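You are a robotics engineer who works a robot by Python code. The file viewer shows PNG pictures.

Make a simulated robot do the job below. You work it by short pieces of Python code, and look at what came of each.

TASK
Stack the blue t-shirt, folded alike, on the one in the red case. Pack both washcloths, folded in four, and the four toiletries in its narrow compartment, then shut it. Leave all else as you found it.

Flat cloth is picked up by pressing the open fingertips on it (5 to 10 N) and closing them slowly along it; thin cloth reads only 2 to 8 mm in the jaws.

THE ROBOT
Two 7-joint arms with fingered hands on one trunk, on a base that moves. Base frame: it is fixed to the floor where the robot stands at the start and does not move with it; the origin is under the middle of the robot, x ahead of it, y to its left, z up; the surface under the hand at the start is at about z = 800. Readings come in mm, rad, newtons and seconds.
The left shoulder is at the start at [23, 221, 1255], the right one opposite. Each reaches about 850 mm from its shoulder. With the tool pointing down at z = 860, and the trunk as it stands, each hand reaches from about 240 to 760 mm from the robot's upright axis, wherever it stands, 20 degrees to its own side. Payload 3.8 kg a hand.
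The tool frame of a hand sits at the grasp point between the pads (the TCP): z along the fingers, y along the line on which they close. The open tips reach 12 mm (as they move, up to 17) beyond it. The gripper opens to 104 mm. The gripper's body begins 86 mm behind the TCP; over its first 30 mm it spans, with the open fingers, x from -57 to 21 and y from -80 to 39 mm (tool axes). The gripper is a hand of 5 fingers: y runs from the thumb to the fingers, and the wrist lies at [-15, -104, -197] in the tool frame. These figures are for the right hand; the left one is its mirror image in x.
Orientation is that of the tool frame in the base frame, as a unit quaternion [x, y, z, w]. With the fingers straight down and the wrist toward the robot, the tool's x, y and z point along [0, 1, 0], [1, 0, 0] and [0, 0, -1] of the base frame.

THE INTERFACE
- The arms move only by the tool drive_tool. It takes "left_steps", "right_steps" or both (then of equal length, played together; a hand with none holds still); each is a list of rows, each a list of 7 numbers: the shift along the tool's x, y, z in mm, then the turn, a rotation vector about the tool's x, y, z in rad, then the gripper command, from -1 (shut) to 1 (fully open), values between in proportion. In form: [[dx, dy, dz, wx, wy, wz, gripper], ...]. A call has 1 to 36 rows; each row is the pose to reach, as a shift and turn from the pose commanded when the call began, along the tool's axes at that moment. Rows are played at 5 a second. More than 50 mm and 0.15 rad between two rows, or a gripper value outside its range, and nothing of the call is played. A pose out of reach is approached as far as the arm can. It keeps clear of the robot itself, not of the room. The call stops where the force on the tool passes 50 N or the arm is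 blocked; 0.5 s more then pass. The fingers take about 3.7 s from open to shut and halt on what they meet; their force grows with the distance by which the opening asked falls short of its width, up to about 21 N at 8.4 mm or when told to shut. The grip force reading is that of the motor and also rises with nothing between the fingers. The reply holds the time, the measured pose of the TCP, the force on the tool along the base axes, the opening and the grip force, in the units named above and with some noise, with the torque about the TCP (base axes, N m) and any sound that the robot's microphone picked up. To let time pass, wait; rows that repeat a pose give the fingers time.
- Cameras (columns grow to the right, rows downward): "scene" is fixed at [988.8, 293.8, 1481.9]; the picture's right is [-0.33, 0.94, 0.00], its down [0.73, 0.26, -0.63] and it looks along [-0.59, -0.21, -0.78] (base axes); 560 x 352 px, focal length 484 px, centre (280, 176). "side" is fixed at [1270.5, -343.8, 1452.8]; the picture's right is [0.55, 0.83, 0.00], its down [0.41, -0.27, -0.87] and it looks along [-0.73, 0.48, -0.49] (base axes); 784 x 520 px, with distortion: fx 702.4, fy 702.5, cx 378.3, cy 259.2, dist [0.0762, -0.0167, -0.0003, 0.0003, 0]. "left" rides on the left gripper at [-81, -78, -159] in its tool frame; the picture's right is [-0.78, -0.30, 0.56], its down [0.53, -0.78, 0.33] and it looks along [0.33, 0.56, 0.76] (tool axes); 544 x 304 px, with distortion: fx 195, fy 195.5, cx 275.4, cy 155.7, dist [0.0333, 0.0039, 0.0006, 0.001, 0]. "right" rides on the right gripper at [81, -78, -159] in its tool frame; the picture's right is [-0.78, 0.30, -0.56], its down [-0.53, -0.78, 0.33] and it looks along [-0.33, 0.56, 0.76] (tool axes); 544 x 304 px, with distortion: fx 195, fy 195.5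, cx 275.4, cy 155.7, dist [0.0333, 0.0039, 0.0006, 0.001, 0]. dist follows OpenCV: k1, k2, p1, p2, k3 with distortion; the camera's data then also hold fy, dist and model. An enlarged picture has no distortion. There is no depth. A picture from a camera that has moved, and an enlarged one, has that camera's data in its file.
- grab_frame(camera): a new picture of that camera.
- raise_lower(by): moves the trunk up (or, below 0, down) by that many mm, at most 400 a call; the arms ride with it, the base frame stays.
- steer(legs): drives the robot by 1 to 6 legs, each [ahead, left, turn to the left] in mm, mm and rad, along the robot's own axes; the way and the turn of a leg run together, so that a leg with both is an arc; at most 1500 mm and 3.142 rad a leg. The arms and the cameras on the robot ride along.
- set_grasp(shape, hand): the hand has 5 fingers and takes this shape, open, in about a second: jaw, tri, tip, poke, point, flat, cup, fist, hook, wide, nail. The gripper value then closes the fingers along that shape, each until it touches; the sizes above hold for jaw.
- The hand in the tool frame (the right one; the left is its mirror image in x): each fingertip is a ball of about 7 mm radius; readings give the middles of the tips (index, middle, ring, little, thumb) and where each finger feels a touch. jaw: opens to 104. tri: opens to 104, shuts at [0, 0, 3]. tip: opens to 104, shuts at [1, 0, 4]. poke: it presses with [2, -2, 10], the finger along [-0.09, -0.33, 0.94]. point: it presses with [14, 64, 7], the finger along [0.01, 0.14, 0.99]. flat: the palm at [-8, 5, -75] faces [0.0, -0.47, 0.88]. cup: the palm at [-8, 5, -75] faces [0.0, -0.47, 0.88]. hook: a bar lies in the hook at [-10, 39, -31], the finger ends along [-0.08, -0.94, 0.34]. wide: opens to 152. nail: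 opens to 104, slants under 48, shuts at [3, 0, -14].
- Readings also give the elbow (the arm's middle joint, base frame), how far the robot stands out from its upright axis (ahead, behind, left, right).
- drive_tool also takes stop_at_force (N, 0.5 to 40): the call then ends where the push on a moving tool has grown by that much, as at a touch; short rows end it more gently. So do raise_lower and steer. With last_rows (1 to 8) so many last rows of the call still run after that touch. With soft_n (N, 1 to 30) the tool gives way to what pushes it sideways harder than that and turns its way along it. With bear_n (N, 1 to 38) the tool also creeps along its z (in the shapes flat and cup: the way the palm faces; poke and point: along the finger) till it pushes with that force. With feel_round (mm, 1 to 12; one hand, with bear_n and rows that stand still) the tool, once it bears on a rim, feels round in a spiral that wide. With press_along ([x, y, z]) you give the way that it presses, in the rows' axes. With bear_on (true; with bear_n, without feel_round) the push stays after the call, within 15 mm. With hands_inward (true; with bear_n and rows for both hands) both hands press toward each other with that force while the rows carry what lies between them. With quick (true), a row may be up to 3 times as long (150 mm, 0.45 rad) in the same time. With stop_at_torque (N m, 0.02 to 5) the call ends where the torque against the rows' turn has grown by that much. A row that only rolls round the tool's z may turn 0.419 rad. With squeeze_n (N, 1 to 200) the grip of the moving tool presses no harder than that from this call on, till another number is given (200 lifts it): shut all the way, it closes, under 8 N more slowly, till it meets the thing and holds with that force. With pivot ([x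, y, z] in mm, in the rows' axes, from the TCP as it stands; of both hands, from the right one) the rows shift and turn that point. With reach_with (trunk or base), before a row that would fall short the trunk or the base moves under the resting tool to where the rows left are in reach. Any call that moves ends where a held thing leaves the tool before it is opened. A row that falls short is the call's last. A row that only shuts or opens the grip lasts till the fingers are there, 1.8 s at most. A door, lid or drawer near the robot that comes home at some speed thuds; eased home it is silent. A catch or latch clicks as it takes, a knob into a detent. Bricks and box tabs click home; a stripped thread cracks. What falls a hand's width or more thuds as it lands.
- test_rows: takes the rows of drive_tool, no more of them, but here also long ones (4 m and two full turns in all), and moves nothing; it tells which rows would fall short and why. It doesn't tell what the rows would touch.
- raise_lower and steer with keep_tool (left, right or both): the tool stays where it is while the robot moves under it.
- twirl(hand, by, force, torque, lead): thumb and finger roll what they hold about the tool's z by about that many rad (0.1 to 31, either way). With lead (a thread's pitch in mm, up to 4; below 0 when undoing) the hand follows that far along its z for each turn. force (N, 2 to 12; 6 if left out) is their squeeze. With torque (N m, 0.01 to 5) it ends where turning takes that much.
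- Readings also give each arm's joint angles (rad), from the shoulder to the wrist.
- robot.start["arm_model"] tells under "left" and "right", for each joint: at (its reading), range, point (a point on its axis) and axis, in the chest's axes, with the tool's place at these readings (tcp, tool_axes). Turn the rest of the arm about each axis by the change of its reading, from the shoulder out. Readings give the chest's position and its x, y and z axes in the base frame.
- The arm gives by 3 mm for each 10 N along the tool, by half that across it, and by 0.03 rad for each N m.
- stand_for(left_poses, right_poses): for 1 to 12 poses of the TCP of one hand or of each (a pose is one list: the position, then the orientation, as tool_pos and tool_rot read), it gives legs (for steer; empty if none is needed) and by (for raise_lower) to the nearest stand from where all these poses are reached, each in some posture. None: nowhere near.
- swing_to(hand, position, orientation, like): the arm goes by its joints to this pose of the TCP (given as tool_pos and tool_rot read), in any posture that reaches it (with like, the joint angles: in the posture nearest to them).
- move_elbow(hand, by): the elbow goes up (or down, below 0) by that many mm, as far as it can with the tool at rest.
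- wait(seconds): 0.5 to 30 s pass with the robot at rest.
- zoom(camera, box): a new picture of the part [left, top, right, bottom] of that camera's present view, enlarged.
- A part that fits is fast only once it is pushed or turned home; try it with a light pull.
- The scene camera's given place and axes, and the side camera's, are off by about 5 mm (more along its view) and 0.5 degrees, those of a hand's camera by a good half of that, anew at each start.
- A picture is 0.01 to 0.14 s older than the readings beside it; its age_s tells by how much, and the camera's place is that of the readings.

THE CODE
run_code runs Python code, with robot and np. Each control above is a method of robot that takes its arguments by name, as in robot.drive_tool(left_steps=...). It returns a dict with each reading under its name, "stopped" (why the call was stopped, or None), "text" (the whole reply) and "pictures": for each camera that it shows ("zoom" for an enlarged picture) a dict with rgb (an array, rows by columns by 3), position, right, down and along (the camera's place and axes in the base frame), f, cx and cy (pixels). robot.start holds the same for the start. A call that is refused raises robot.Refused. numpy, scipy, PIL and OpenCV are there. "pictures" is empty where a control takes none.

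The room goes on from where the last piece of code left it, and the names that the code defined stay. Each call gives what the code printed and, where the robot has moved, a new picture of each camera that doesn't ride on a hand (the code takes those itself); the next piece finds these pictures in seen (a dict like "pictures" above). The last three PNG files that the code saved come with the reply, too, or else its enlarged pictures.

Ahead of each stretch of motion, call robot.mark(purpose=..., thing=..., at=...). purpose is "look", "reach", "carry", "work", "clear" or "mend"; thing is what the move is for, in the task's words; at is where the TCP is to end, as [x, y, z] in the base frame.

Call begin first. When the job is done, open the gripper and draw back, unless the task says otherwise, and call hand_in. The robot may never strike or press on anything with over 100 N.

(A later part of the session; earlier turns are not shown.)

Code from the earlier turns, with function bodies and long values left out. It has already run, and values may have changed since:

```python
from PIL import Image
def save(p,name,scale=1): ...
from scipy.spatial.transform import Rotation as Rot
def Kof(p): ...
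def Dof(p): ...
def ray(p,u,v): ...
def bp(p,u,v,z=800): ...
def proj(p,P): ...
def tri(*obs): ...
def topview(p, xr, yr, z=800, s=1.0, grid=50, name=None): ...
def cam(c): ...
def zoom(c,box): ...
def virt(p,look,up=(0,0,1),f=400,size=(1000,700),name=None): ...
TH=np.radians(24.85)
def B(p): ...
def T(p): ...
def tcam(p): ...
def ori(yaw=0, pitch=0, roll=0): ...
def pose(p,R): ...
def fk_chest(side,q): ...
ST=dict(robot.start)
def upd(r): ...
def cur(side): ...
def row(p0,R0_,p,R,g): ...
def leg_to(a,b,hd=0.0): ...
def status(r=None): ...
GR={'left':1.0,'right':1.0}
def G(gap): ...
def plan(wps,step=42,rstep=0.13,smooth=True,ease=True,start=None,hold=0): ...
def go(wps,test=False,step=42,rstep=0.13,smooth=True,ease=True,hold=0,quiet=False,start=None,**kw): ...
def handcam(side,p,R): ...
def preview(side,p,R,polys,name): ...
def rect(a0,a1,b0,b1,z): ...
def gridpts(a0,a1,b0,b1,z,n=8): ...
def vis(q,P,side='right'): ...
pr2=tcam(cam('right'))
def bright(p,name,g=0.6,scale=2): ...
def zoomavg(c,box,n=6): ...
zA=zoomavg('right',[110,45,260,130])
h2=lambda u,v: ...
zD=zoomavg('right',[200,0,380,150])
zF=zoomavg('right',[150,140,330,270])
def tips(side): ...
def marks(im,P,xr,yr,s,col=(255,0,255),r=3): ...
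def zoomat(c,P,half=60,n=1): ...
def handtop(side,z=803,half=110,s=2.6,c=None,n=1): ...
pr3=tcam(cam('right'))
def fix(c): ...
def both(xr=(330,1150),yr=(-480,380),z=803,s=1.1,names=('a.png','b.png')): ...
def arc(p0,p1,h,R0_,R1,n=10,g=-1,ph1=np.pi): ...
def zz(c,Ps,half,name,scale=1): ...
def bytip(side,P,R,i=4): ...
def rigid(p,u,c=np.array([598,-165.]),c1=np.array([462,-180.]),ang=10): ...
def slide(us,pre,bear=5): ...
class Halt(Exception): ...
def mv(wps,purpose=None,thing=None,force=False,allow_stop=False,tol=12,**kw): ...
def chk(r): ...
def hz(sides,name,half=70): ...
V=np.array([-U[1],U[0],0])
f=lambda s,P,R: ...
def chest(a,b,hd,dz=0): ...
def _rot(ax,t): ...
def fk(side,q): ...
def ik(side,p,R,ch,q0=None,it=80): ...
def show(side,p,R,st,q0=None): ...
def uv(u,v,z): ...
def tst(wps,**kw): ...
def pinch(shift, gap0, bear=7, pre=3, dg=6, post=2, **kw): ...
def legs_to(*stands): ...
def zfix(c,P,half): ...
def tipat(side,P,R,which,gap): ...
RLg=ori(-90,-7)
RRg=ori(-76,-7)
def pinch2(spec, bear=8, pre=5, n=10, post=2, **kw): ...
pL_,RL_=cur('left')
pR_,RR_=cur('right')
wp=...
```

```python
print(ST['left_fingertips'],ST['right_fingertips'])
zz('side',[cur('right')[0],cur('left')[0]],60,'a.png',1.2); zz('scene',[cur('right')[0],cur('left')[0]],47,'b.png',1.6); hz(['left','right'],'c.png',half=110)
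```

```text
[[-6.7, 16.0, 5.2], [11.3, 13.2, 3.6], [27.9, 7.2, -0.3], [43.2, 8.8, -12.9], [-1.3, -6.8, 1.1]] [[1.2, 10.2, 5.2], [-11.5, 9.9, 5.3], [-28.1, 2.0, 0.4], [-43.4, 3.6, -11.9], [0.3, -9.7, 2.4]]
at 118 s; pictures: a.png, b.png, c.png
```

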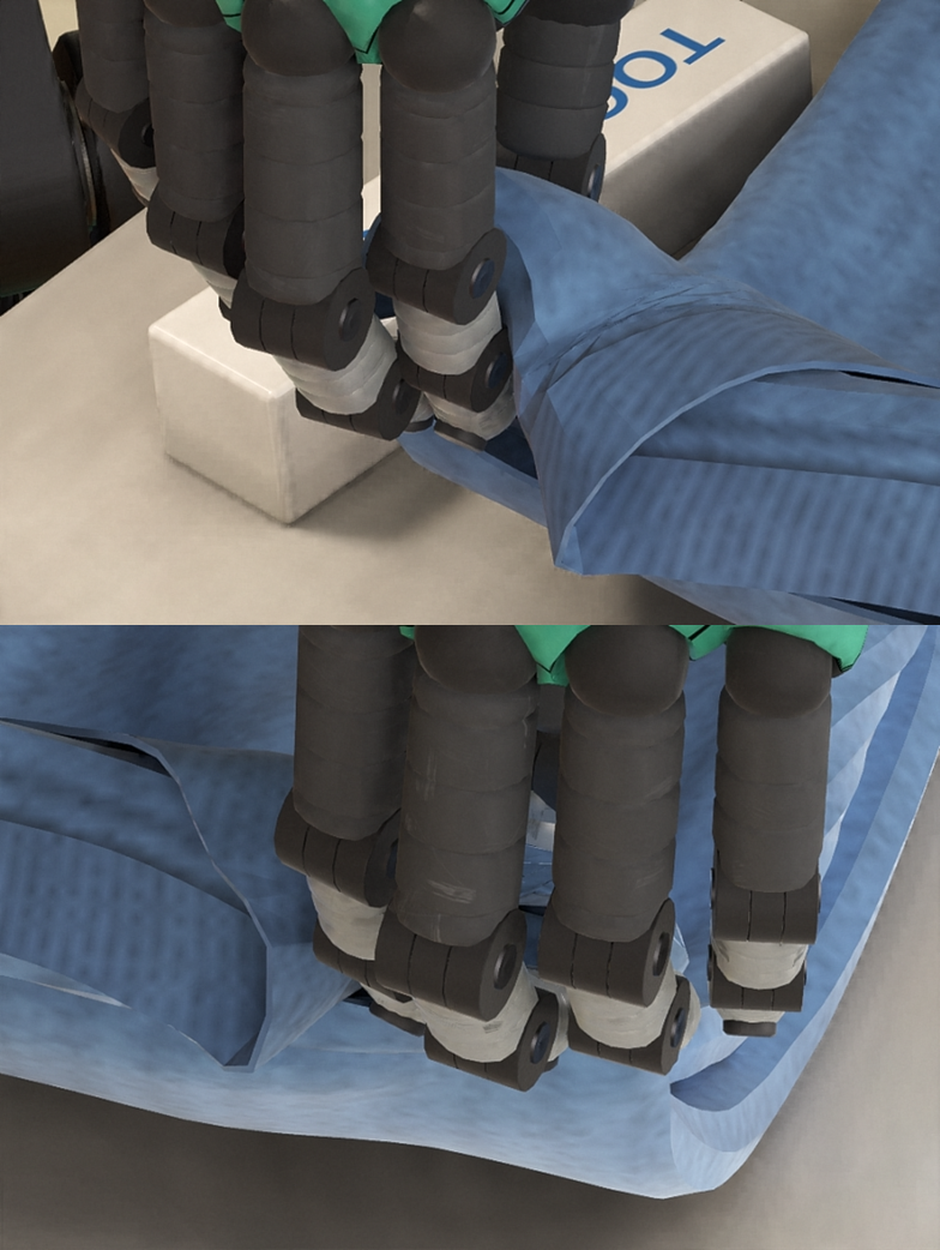

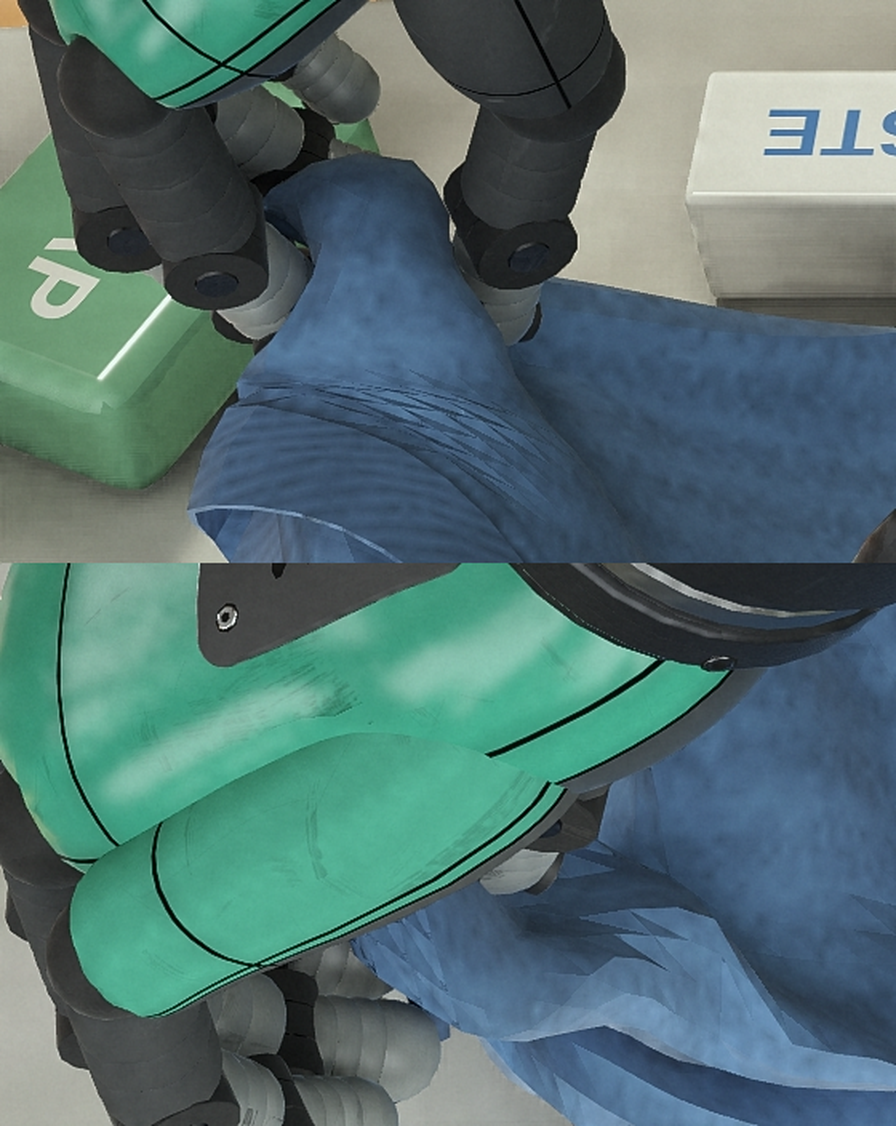

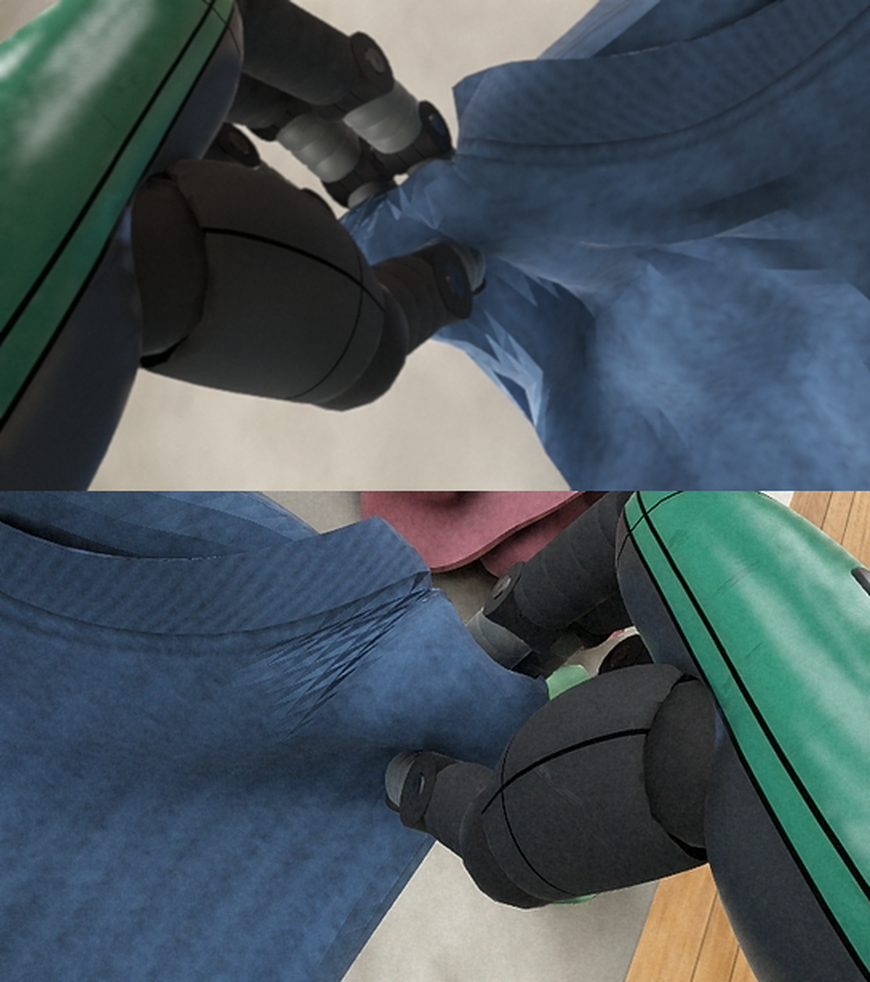

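```python
for dz in (-82,-30):
  st=(70,-990,0,dz); print(st)
  for a,z,pt in ((560,1250,25),(472,1120,10),(600,1000,5),(760,850,0),(800,850,15)):
    show('left',(a,-880,z),ori(-10,pt),st); show('right',(a,-1100,z),ori(6,pt),st)
pL_,RL_=cur('left'); pR_,RR_=cur('right')
def pair(c,ang,pitch):
    # both hands, keeping their spacing; ang = turn of the packet from how it lay (deg)
    Rz=Rot.from_euler('z',ang,degrees=True).as_matrix(); c=np.asarray(c,float)
    return (c+Rz@HALF,ori(-90+ang,pitch),-1),(c-Rz@HALF,ori(-76+ang,pitch),-1)
HALF=(pL_-pR_)/2; C0=(pL_+pR_)/2; print(HALF,np.linalg.norm(HALF)*2,np.degrees(np.arctan2(HALF[1],HALF[0])),C0)
W_=[pair(C0+75*V+[-5,0,95],0,0),pair(C0+150*V+[-5,0,175],0,3),pair(C0+190*V+[-5,0,235],0,6)]
wp={'left':[w[0] for w in W_],'right':[w[1] for w in W_]}
tst(wp,step=24)
```

```text
(70, -990, 0, -82)
left err 0 q [  77.   24.  -25.  122.   37. -112.   36.] elbow [ 381. -659. 1106.] wrist [ 387. -834. 1385.] d 352
right err 0 q [  81.   27.  -30.  122.   37. -112.   42.] elbow [  379. -1332.  1122.] wrist [  384. -1134.  1385.] d 353
left err 0 q [  68.   40.  -33.  141.   53. -113.   56.] elbow [ 333. -593. 1080.] wrist [ 340. -841. 1296.] d 267
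right err 0 q [  74.   43.  -40.  140.   55. -112.   63.] elbow [  334. -1397.  1104.] wrist [  337. -1129.  1296.] d 268
left err 0 q [  37.    2.  -14.  117.    6. -104.    9.] elbow [ 290. -764.  933.] wrist [ 483. -844. 1187.] d 375
right err 0 q [  37.    1.  -15.  117.    2. -105.   11.] elbow [  289. -1208.   932.] wrist [  481. -1128.  1187.] d 375
left err 0 q [ 52.  -1. -13.  62.   7. -69.   2.] elbow [ 343. -782.  984.] wrist [ 660. -847. 1047.] d 563
right err 0 q [ 51.  -3. -12.  62.   3. -70.   7.] elbow [  342. -1192.   983.] wrist [  658. -1126.  1047.] d 562
left err 0 q [ 48.  -0. -13.  61.   7. -51.   2.] elbow [ 332. -778.  971.] wrist [ 653. -839. 1014.] d 564
right err 0 q [ 48.  -2. -12.  62.   1. -51.   8.] elbow [  331. -1195.   970.] wrist [  650. -1131.  1014.] d 562
(70, -990, 0, -30)
left err 0 q [  57.    7.  -15.  127.   14. -113.   17.] elbow [ 353. -742. 1070.] wrist [ 387. -834. 1385.] d 333
right err 0 q [  60.   14.  -21.  127.   18. -113.   27.] elbow [  356. -1274.  1088.] wrist [  384. -1134.  1385.] d 333
left err 1 q [  47.   32.  -28.  142.   35. -113.   44.] elbow [ 294. -625. 1053.] wrist [ 341. -842. 1297.] d 259
right err 0 q [  51.   36.  -33.  142.   37. -113.   52.] elbow [  301. -1371.  1075.] wrist [  338. -1129.  1296.] d 259
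left err 0 q [ 29.   3. -14. 114.   5. -95.   7.] elbow [ 250. -763.  969.] wrist [ 483. -844. 1187.] d 389
right err 0 q [ 28.   1. -15. 114.   0. -96.  10.] elbow [  249. -1210.   968.] wrist [  481. -1128.  1187.] d 388
left err 0 q [ 51.  -2. -13.  49.   7. -59.   1.] elbow [ 336. -787. 1045.] wrist [ 660. -847. 1047.] d 588
right err 0 q [ 50.  -3. -12.  50.   3. -59.   6.] elbow [  334. -1188.  1043.] wrist [  658. -1126.  1047.] d 588
left err 0 q [ 49.  -1. -13.  47.   8. -39.   1.] elbow [ 329. -783. 1036.] wrist [ 653. -839. 1014.] d 592
right err 0 q [ 48.  -3. -12.  48.   0. -40.   8.] elbow [  327. -1191.  1034.] wrist [  650. -1131.  1014.] d 591
[109.4  18.9  -2.4] 222.1029941265988 9.78477177563952 [ 626.3 -301.5  895.2]
14 rows; right hand would fall short: row 7, 8, 9, 10, 11, 12, 13, 14 (row 7: joint 2, 6 at its end (1 is at the shoulder); short by 12.0 mm and 0.0 rad; no clear posture reaches the last pose from here; it does with the base 0.0 mm ahead and 100.0 to the left; it does with the tool turned by [0.524, -0.052, 0.035] rad about the base axes; with reach_with the robot looks for a place from which the rows are in reach)
at 118 s; pictures: scene, side
```

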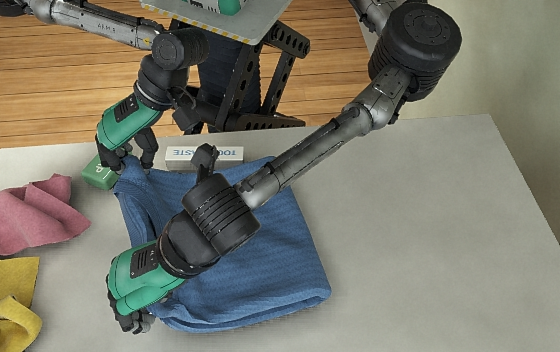

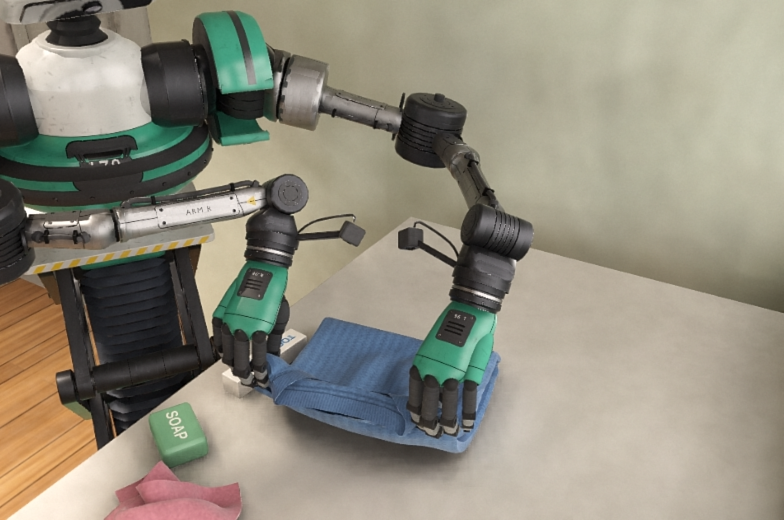

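```python
robot.mark(purpose='carry',thing='blue t-shirt',at=list(B((736,-283,1040))))
r=chk(robot.raise_lower(by=150))
pL_,RL_=cur('left'); pR_,RR_=cur('right'); C0=(pL_+pR_)/2
x,y,h=ST['robot x, y, heading']; S=T((x,y,0)); hd=h-TH; fw=np.array([np.cos(hd),np.sin(hd),0])
Cend=S+500*fw+[0,0,1245]
W_=[pair(C0+25*V+[0,0,70],3,4),pair(0.5*C0+0.5*Cend+[0,0,35],20,12),pair(Cend,45,20)]
wp={'left':[w[0] for w in W_],'right':[w[1] for w in W_]}
print(C0,Cend); tst(wp,step=24,rstep=0.08)
zz('side',[(620,-280,930)],200,'b.png',1.5)
```

```text
t 120.2 stopped: None | stand [ 109.5 -195.5] hd -0.609 chest [  86.5 -182.1 1326.6] pitch 0.011 out [630.0, 370.0, 490.0, 340.0]
  left [ 735.6 -283.5 1040.9] z [  -0.    1. -100.] y [  -0. -100.   -1.] F [-2.3  0.2  0.9] gap 8.2 grip 21.1 elbow [ 503.    31.7 1198.9]
  right [ 516.9 -320.6 1046.2] z [  -1.   -0. -100.] y [ 25. -97.  -0.] F [ 0.4 -0.2 -1.1] gap 2.5 grip 21.3 elbow [ 261.1 -468.8 1240. ]
[ 626.3 -302.  1043.6] [ 519.7 -481.4 1245. ]
18 rows; every row is in reach
at 120 s; pictures: scene, side, b.png
```

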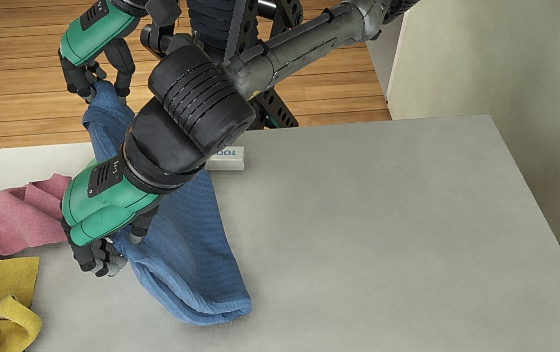

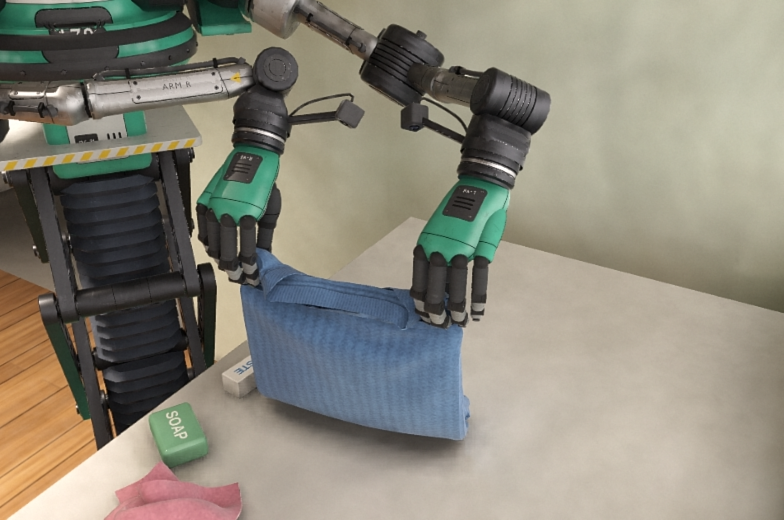

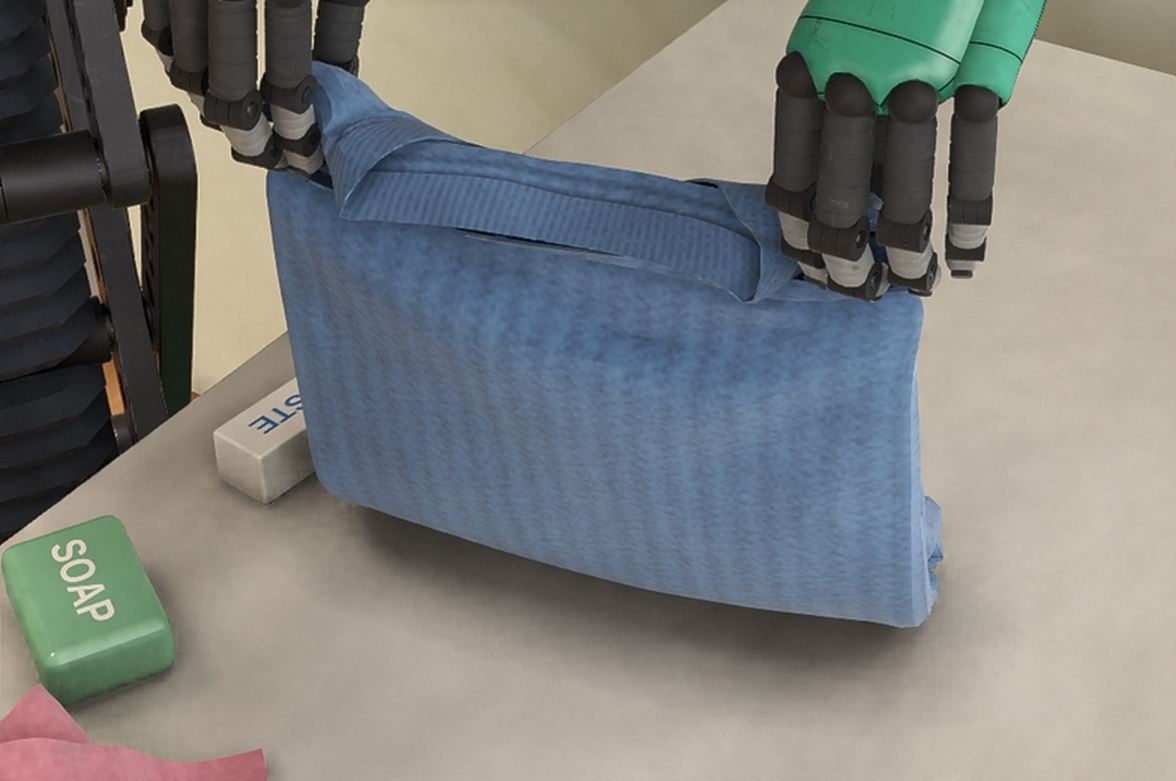

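```python
r=mv(wp,'carry','blue t-shirt',step=24,rstep=0.08)
a_=cam('left'); b_=cam('right')
Image.fromarray(np.vstack([a_['rgb'],b_['rgb']]).astype(np.uint8)).resize((1088,1216),Image.LANCZOS).save('a.png')
```

```text
t 125.5 stopped: None | stand [ 109.5 -195.5] hd -0.609 chest [  85.6 -182.4 1325.7] pitch 0.011 out [540.0, 370.0, 480.0, 500.0]
  left [ 583.2 -390.1 1244.6] z [ 24. -24. -94.] y [ 67. -66.  34.] F [-1.5 -0.9 -0.4] gap 7.2 grip 21.2 elbow [ 512.6    7.4 1208.9]
  right [ 453.9 -572.2 1249.5] z [ 29. -18. -94.] y [ 80. -48.  35.] F [ 0.1  0.4 -0.5] gap 0.9 grip 21.0 elbow [  22.8 -669.4 1398. ]
  >> ["left joints allow a turn about the tool's z of: [3.84, -0.698]", "right joints allow a turn about the tool's z of: [1.92, -3.84]", 'stops so far: 1, the hardest at 54 N']
at 126 s; pictures: scene, side, a.png
```

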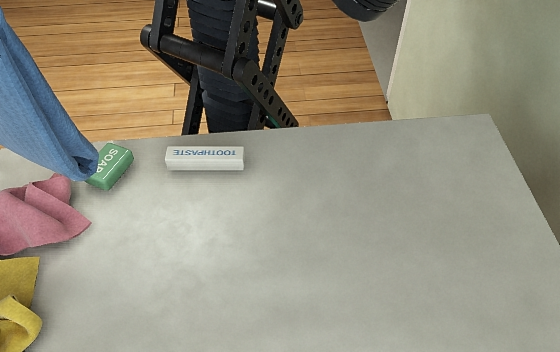

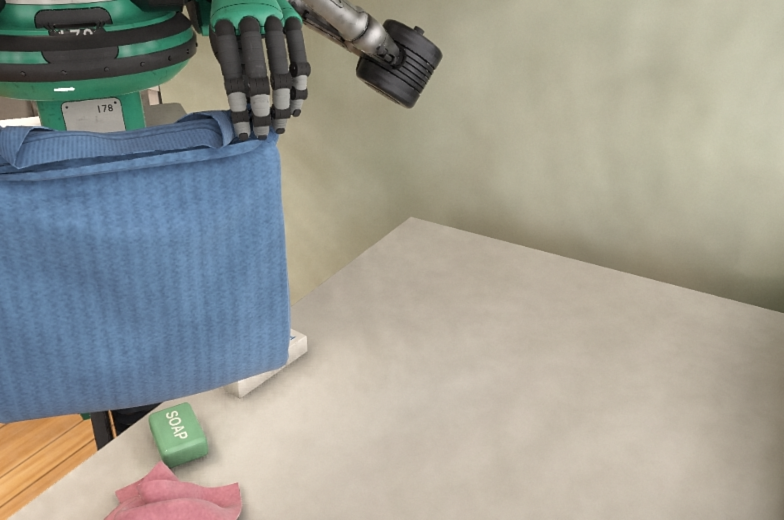

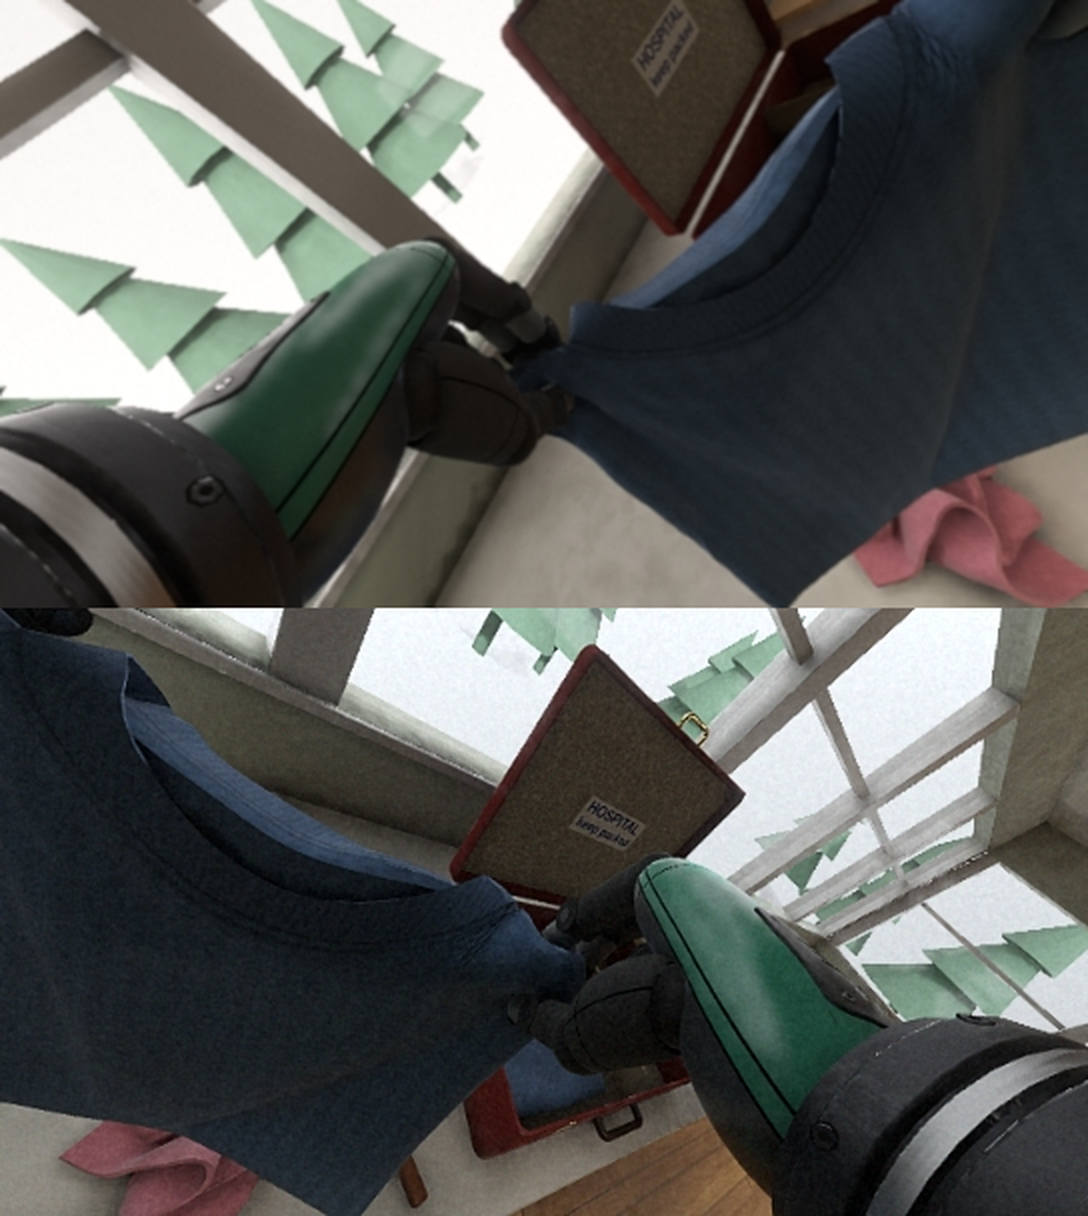

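```python
plA=tcam(a_); prA=tcam(b_); s_=fix('side'); c_=fix('scene')
print('bottom left corner',tri((s_,287,366),(c_,92,177)), 'bottom right', tri((plA,*h2(1088,430)),(prA,*h2(350,1216-608))))
print('lid top-left',tri((plA,*h2(503,35)),(prA,*h2(592,646-608))),'lid bottom-left',tri((plA,*h2(672,236)),(prA,*h2(452,872-608))))
bright(zoomavg('right',[270,0,410,110],2),'a.png',0.8)
lg=legs_to((70,-990,0)); print(lg)
# where the arc takes the base and the packet
x,y,h=ST['robot x, y, heading']; S=T((x,y,0))[:2]; hd=h-TH
for u in (0.25,0.5,0.75,1):
    ph=lg[0][2]*u; Vm=np.array([[np.sin(ph),-(1-np.cos(ph))],[1-np.cos(ph),np.sin(ph)]])/ph
    d=Rot.from_euler('z',hd).as_matrix()[:2,:2]@Vm@(np.array(lg[0][:2])*u); print(S+d,np.degrees(hd+ph),S+d+500*np.array([np.cos(hd+ph),np.sin(hd+ph)]))
```

```text
bottom left corner (array([ 586.6, -367.1,  963.6]), [3.2, 3.2]) bottom right (array([ 428.6, -669.1,  713.2]), [4.4, 4.4])
lid top-left (array([ 886.5, -765.5, 1344.6]), [0.5, 0.5]) lid bottom-left (array([ 844.3, -771.5,  963.5]), [1.4, 1.4])
[[203.56074870566908, -781.821409037636, 0.6087143191205909]]
[  54.1 -389.5] -26.157571061092057 [ 502.9 -610. ]
[  28.8 -589.7] -17.438380707394703 [ 505.8 -739.6]
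[  34.1 -791.4] -8.71919035369735 [ 528.4 -867.2]
[  70. -990.] 0.0 [ 570. -990.]
at 126 s; pictures: a.png
```

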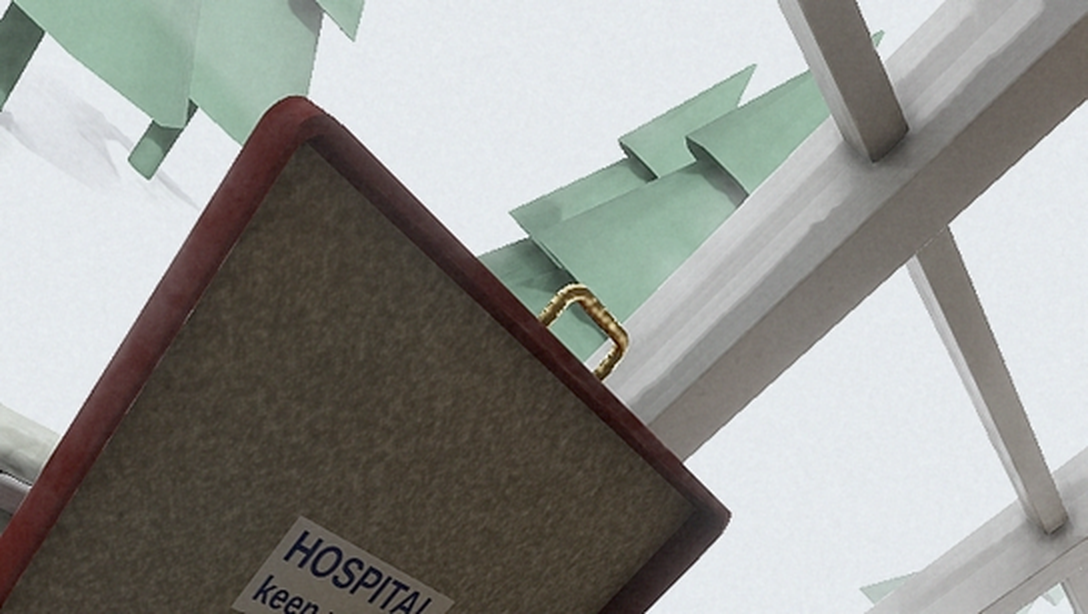

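```python
robot.mark(purpose='carry',thing='blue t-shirt',at=list(B((570,-880,1245))))
r=chk(robot.steer(legs=lg))
a_=cam('left'); b_=cam('right'); plB=tcam(a_); prB=tcam(b_)
Image.fromarray((255*(np.vstack([a_['rgb'],b_['rgb']])/255.)**0.75).astype(np.uint8)).resize((1088,1216),Image.LANCZOS).save('a.png')
```

```text
t 130.9 stopped: None | stand [  75.2 -987. ] hd 0.012 chest [  49.3 -983.8 1325.9] pitch 0.011 out [540.0, 360.0, 480.0, 500.0]
  left [ 576.2 -866.3 1245.1] z [ 34.  -6. -94.] y [ 93. -16.  34.] F [-0.6 -1.3 -0.4] gap 6.1 grip 21.2 elbow [ 288.8 -583.3 1210.1]
  right [  575.  -1089.   1249.6] z [ 35.   2. -94.] y [94.  7. 35.] F [-0.   0.1 -0.6] gap 0.8 grip 21.1 elbow [  279.9 -1417.9  1399. ]
at 131 s; pictures: scene, side, a.png
```

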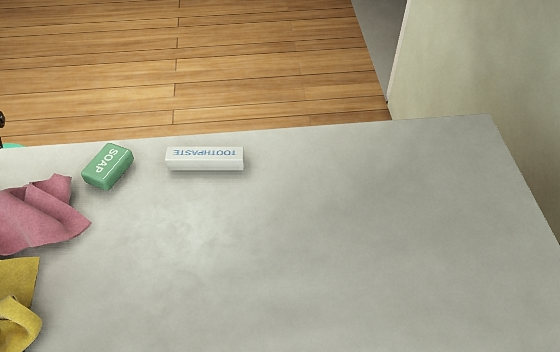

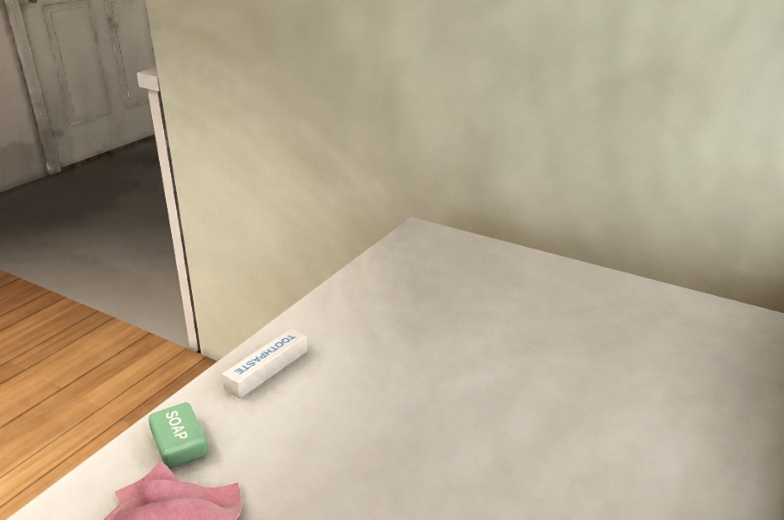

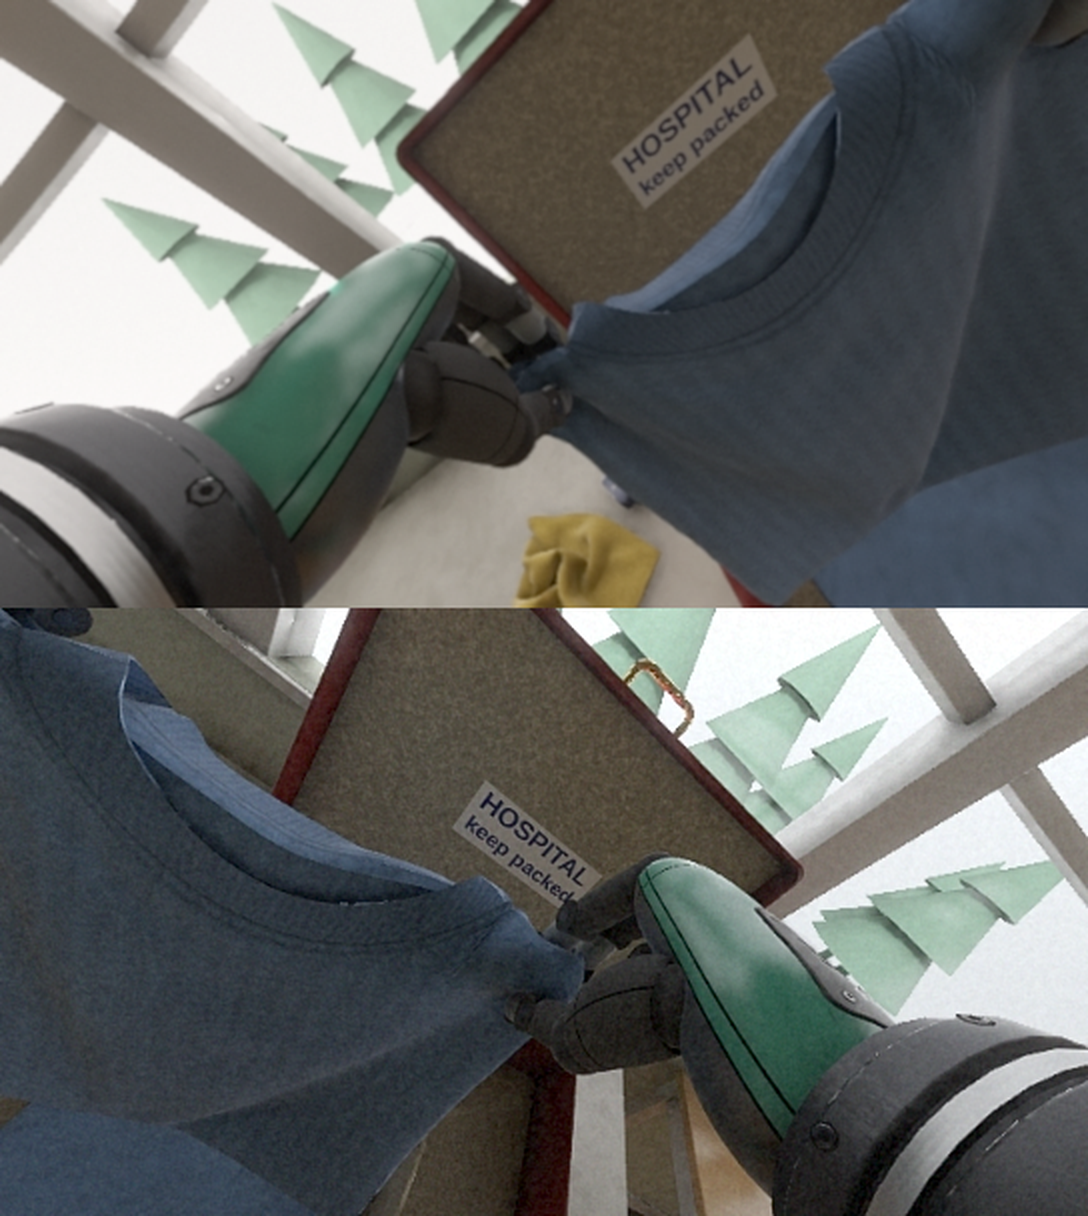

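```python
robot.mark(purpose='carry',thing='blue t-shirt',at=list(B((494,-884,1140))))
r=chk(robot.raise_lower(by=-78))
HALF=np.array([109.4,18.9,-2.4])
l_,r_=pair((496,-995,1140),80.2,4); print(l_[0],r_[0])
r=mv({'left':[l_],'right':[r_]},'carry','blue t-shirt',step=11,rstep=0.04)
a_=cam('left'); b_=cam('right'); plC=tcam(a_); prC=tcam(b_)
Image.fromarray((255*(np.vstack([a_['rgb'],b_['rgb']])/255.)**0.7).astype(np.uint8)).resize((1088,1216),Image.LANCZOS).save('a.png')
```

```text
t 132.5 stopped: None | stand [  75.2 -986.9] hd 0.012 chest [  62.6 -984.8 1245.7] pitch 0.053 out [540.0, 360.0, 440.0, 490.0]
  left [ 577.2 -867.9 1167.7] z [ 34.  -6. -94.] y [ 93. -15.  34.] F [-0.1 -1.4 -0.5] gap 6.1 grip 21.3 elbow [ 301.8 -617.1 1089. ]
  right [  576.1 -1090.4  1172.4] z [ 35.   2. -94.] y [93.  6. 35.] F [ 0.2  0.4 -0.6] gap 0.8 grip 20.5 elbow [  314.5 -1403.   1191.1]
[ 496.  -884.  1137.6] [  496.  -1106.   1142.4]
t 135.1 stopped: None | stand [  75.1 -986.8] hd 0.012 chest [  61.9 -984.7 1245.9] pitch 0.053 out [470.0, 360.0, 440.0, 500.0]
  left [ 494.8 -883.4 1137.2] z [   7.   -1. -100.] y [ 98. -17.   7.] F [-0.2 -1.  -0.7] gap 5.3 grip 20.5 elbow [ 310.9 -611.3 1109. ]
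  right [  494.7 -1106.2  1141.3] z [   7.   -0. -100.] y [100.   7.   7.] F [ 0.2  0.5 -0.9] gap 0.0 grip 21.2 elbow [  300.6 -1416.4  1191.9]
  >> ["left joints allow a turn about the tool's z of: [3.84, -2.443]", "right joints allow a turn about the tool's z of: [2.269, -4.014]", 'stops so far: 1, the hardest at 54 N']
at 135 s; pictures: scene, side, a.png
```

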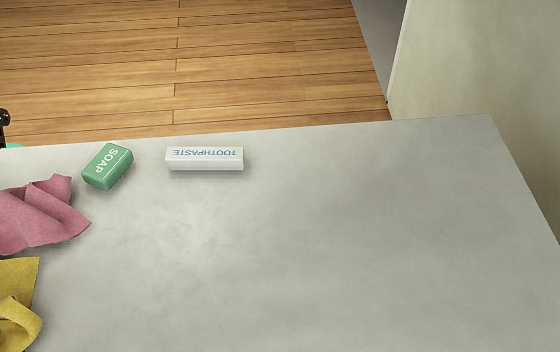

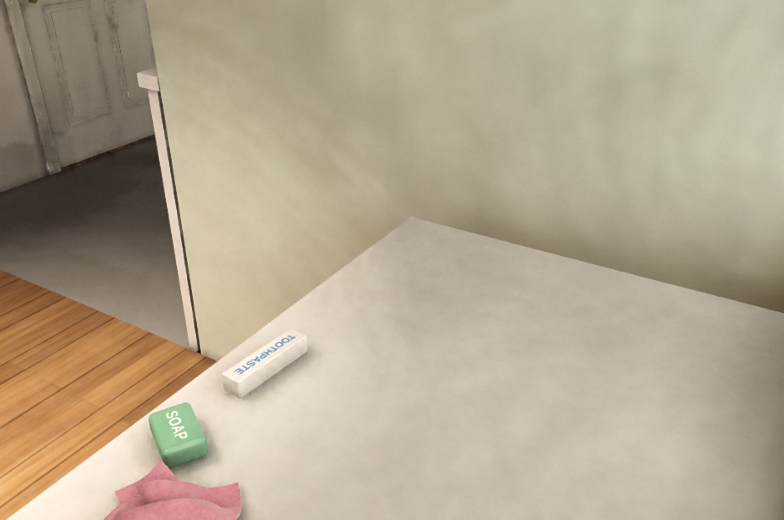

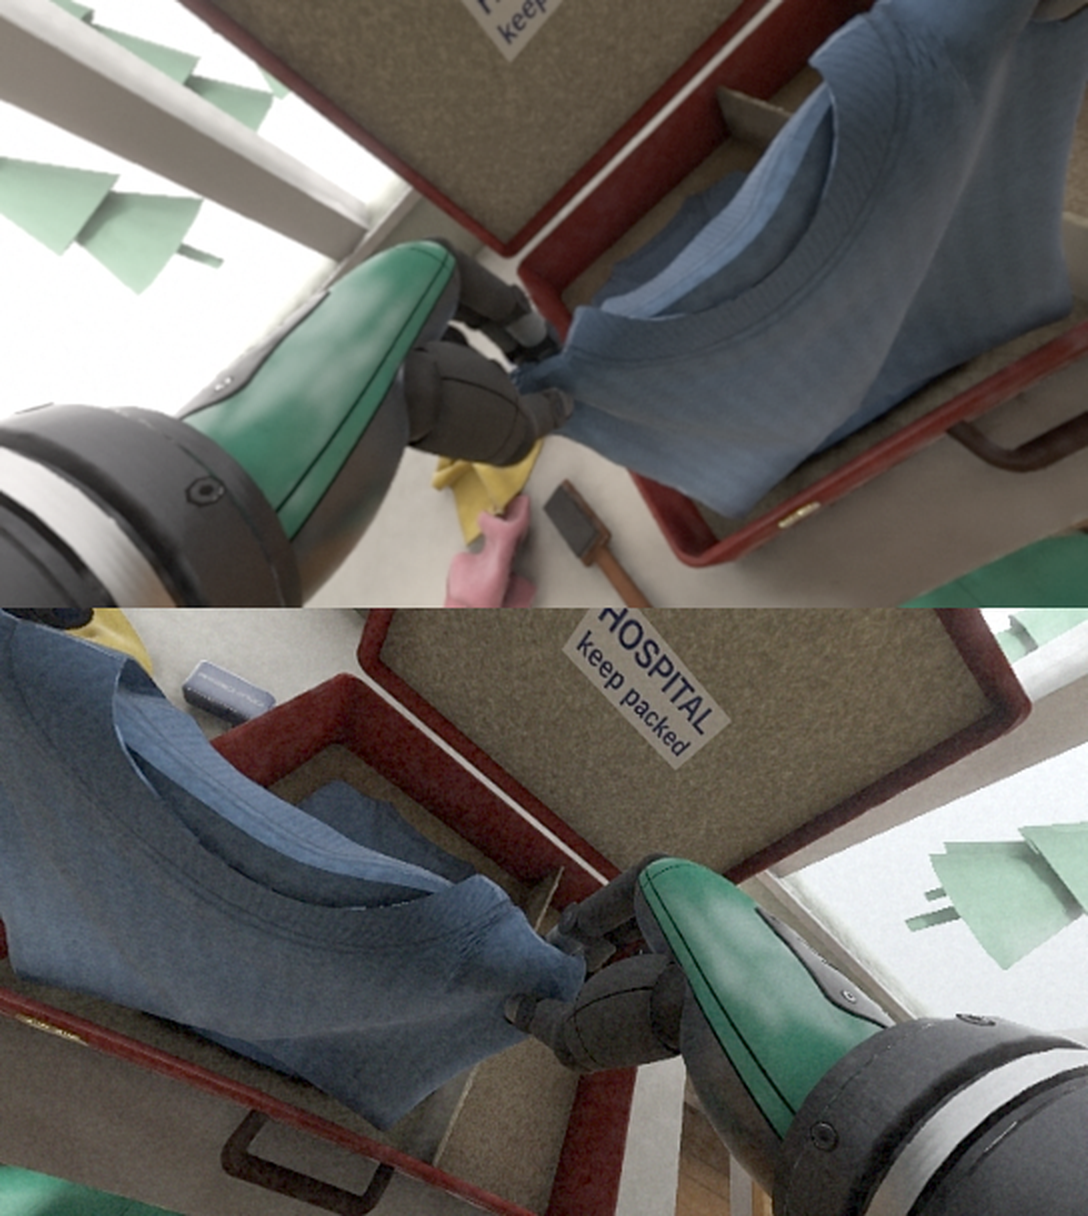

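```python
o=608
print('packet bottom left',tri((plC,*h2(733,517)),(prC,*h2(17,974-o))))
print('packet bottom right',tri((plC,*h2(1072,310)),(prC,*h2(388,1131-o))))
print('ref tip left',tri((plC,*h2(615,268)),(prC,*h2(389,803-o)),(zA,268/2,158/2)))
print('ref tip right',tri((plC,*h2(689,198)),(zA,678/2,91/2)))
print('ref corner left',tri((prC,*h2(335,781-o)),(zA,108/2,285/2)))
print('ref corner right',tri((plC,*h2(735,171)),(zA,868/2,138/2)))
print('divider top back',tri((plC,*h2(717,88)),(prC,*h2(563,867-o)),(zD,349/2,82/2)))
print('divider foot back',tri((plC,*h2(729,137)),(zD,299/2,173/2)))
print('rim back left',tri((plC,*h2(518,270)),(prC,*h2(346,673-o)),(pr2,*h2(97,18))))
print('rim front left',tri((plC,*h2(696,567)),(pr2,*h2(405,502))))
print('floor back left',tri((plC,*h2(563,296)),(prC,*h2(338,741-o))))
print('catch',tri((plC,*h2(798,514)),(prC,*h2(52,1028-o))))
print('lid top right',tri((prC,*h2(1030,710-o)),(prB,*h2(803,873-o))))
print('lid bottom left',tri((plC,*h2(508,256)),(prC,*h2(360,660-o))))
print('lid top left',tri((plB,*h2(398,155)),(prA,*h2(592,646-o)),(plA,*h2(503,35))))
```

```text
packet bottom left (array([ 440.3, -869.6,  888.5]), [2.9, 2.9])
packet bottom right (array([  440.9, -1130. ,   906.2]), [0.6, 0.6])
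ref tip left (array([ 831.6, -922.4,  788.6]), [5.2, 7.0, 6.6])
ref tip right (array([  853.8, -1090.4,   766.3]), [1.0, 1.0])
ref corner left (array([ 792.4, -857.1,  805.1]), [6.5, 6.5])
ref corner right (array([  812.1, -1152. ,   787.4]), [0.5, 0.5])
divider top back (array([  877.3, -1191.3,   874.6]), [7.2, 6.2, 3.0])
divider foot back (array([  880.7, -1194.9,   779.7]), [0.4, 0.4])
rim back left (array([ 865.6, -807.5,  901.7]), [7.3, 9.5, 7.1])
rim front left (array([ 428.8, -816.5,  885.2]), [0.0, 0.0])
floor back left (array([ 787. , -845.4,  869.2]), [0.8, 0.8])
catch (array([ 418.8, -915.9,  918.4]), [1.4, 1.4])
lid top right (array([  899.3, -1351.3,  1347. ]), [0.2, 0.2])
lid bottom left (array([ 803.3, -839.4,  977.4]), [2.0, 2.0])
lid top left (array([ 947.8, -813.6, 1342.4]), [2.3, 6.5, 5.5])
at 135 s; pictures: none, as the robot has not moved
```

```python
def gam(p,g=0.7):
    q=dict(p); q['rgb']=255*(p['rgb']/255.)**g; return q
print('packet BL',bp(plC,*h2(733,517),862),bp(prC,*h2(17,974-o),862))
print('packet BR',bp(plC,*h2(1072,310),862),bp(prC,*h2(388,1131-o),862))
print('ref tip L',bp(plC,*h2(615,268),818),bp(prC,*h2(389,803-o),818),bp(zA,134,79,818))
print('ref tip R',bp(plC,*h2(689,198),818),bp(zA,339,45.5,818))
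print('floor BL',bp(plC,*h2(563,296),808),bp(prC,*h2(338,741-o),808))
print('rim BL',bp(plC,*h2(518,270),910),bp(prC,*h2(346,673-o),910),bp(pr2,*h2(97,18),910))
print('rim FL',bp(plC,*h2(696,567),910),bp(pr2,*h2(405,502),910))
print('catch',bp(plC,*h2(798,514),895),bp(prC,*h2(52,1028-o),895),bp(zF,565/2,388/2,895))
ims=[topview(gam(p),(380,920),(-1400,-760),z=910,s=0.9) for p in (plC,prC,pr2)]
Image.fromarray(np.vstack([np.hstack(ims[:2]),np.hstack([ims[2],topview(gam(pr3),(380,920),(-1400,-760),z=910,s=0.9)])])).save('a.png')
print(plC['position'],prC['position'],pr2['position'])
```

```text
packet BL [ 446.5 -863.8  862. ] [ 439.8 -859.8  862. ]
packet BR [  445.8 -1151.    862. ] [  446.1 -1141.3   862. ]
ref tip L [ 802.4 -928.1  818. ] [ 802.1 -923.5  818. ] [ 822.6 -915.7  818. ]
ref tip R [  807.3 -1075.7   818. ] [  825.8 -1059.3   818. ]
floor BL [ 842.9 -830.7  808. ] [ 843.8 -818.3  808. ]
rim BL [ 852.8 -818.   910. ] [ 847.9 -806.3  910. ] [ 868.1 -807.5  910. ]
rim FL [ 426.5 -824.6  910. ] [ 436.7 -813.4  910. ]
catch [ 421.9 -913.6  895. ] [ 418.4 -909.   895. ] [ 424.  -910.5  895. ]
[ 392.6 -947.9 1290.3] [  400.7 -1030.8  1294.6] [ 560.  -765.  1293.7]
at 135 s; pictures: a.png
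```

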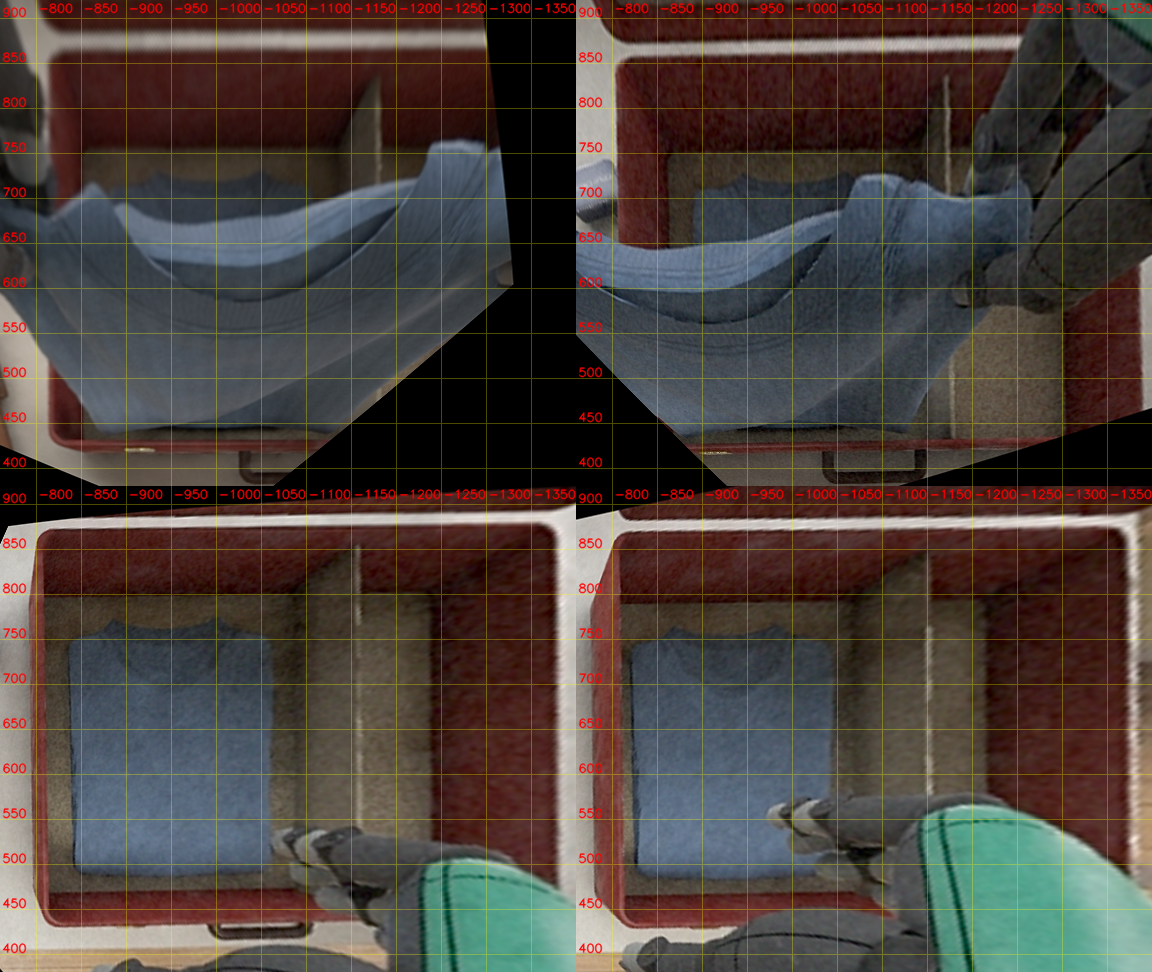

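```python
def pr_(a,z,pit=0,b=-992):
    return pair((a,b,z),80.2,pit)
W_=[pr_(481,1128,3),pr_(484,1104,2),pr_(535,1062,1),pr_(610,992,0)]
r=mv({'left':[w[0] for w in W_],'right':[w[1] for w in W_]},'carry','blue t-shirt',step=16)
def hands(name='a.png',g=0.7):
    a_=cam('left'); b_=cam('right')
    Image.fromarray((255*(np.vstack([a_['rgb'],b_['rgb']])/255.)**g).astype(np.uint8)).resize((1088,1216),Image.LANCZOS).save(name); return tcam(a_),tcam(b_)
plD,prD=hands()
Image.fromarray(np.hstack([topview(gam(p),(380,920),(-1250,-760),z=830,s=1.2) for p in (plD,prD)])).save('b.png')
```

```text
t 139.4 stopped: None | stand [  75.1 -986.8] hd 0.012 chest [  61.9 -984.8 1246.3] pitch 0.052 out [590.0, 360.0, 450.0, 480.0]
  left [ 609.9 -880.4  988.9] z [  -0.    0. -100.] y [ 99. -17.  -0.] F [-0.6 -1.4  0. ] gap 5.3 grip 21.3 elbow [ 298.3 -615.2 1088. ]
  right [  610.8 -1102.1   995. ] z [   0.    0. -100.] y [100.   8.   0.] F [-0.5  0.6 -0.2] gap 0.0 grip 21.1 elbow [  311.8 -1385.3  1141.8]
  >> ["left joints allow a turn about the tool's z of: [2.443, -2.618]", "right joints allow a turn about the tool's z of: [2.443, -2.793]", 'stops so far: 1, the hardest at 54 N']
at 139 s; pictures: scene, side, a.png, b.png
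```

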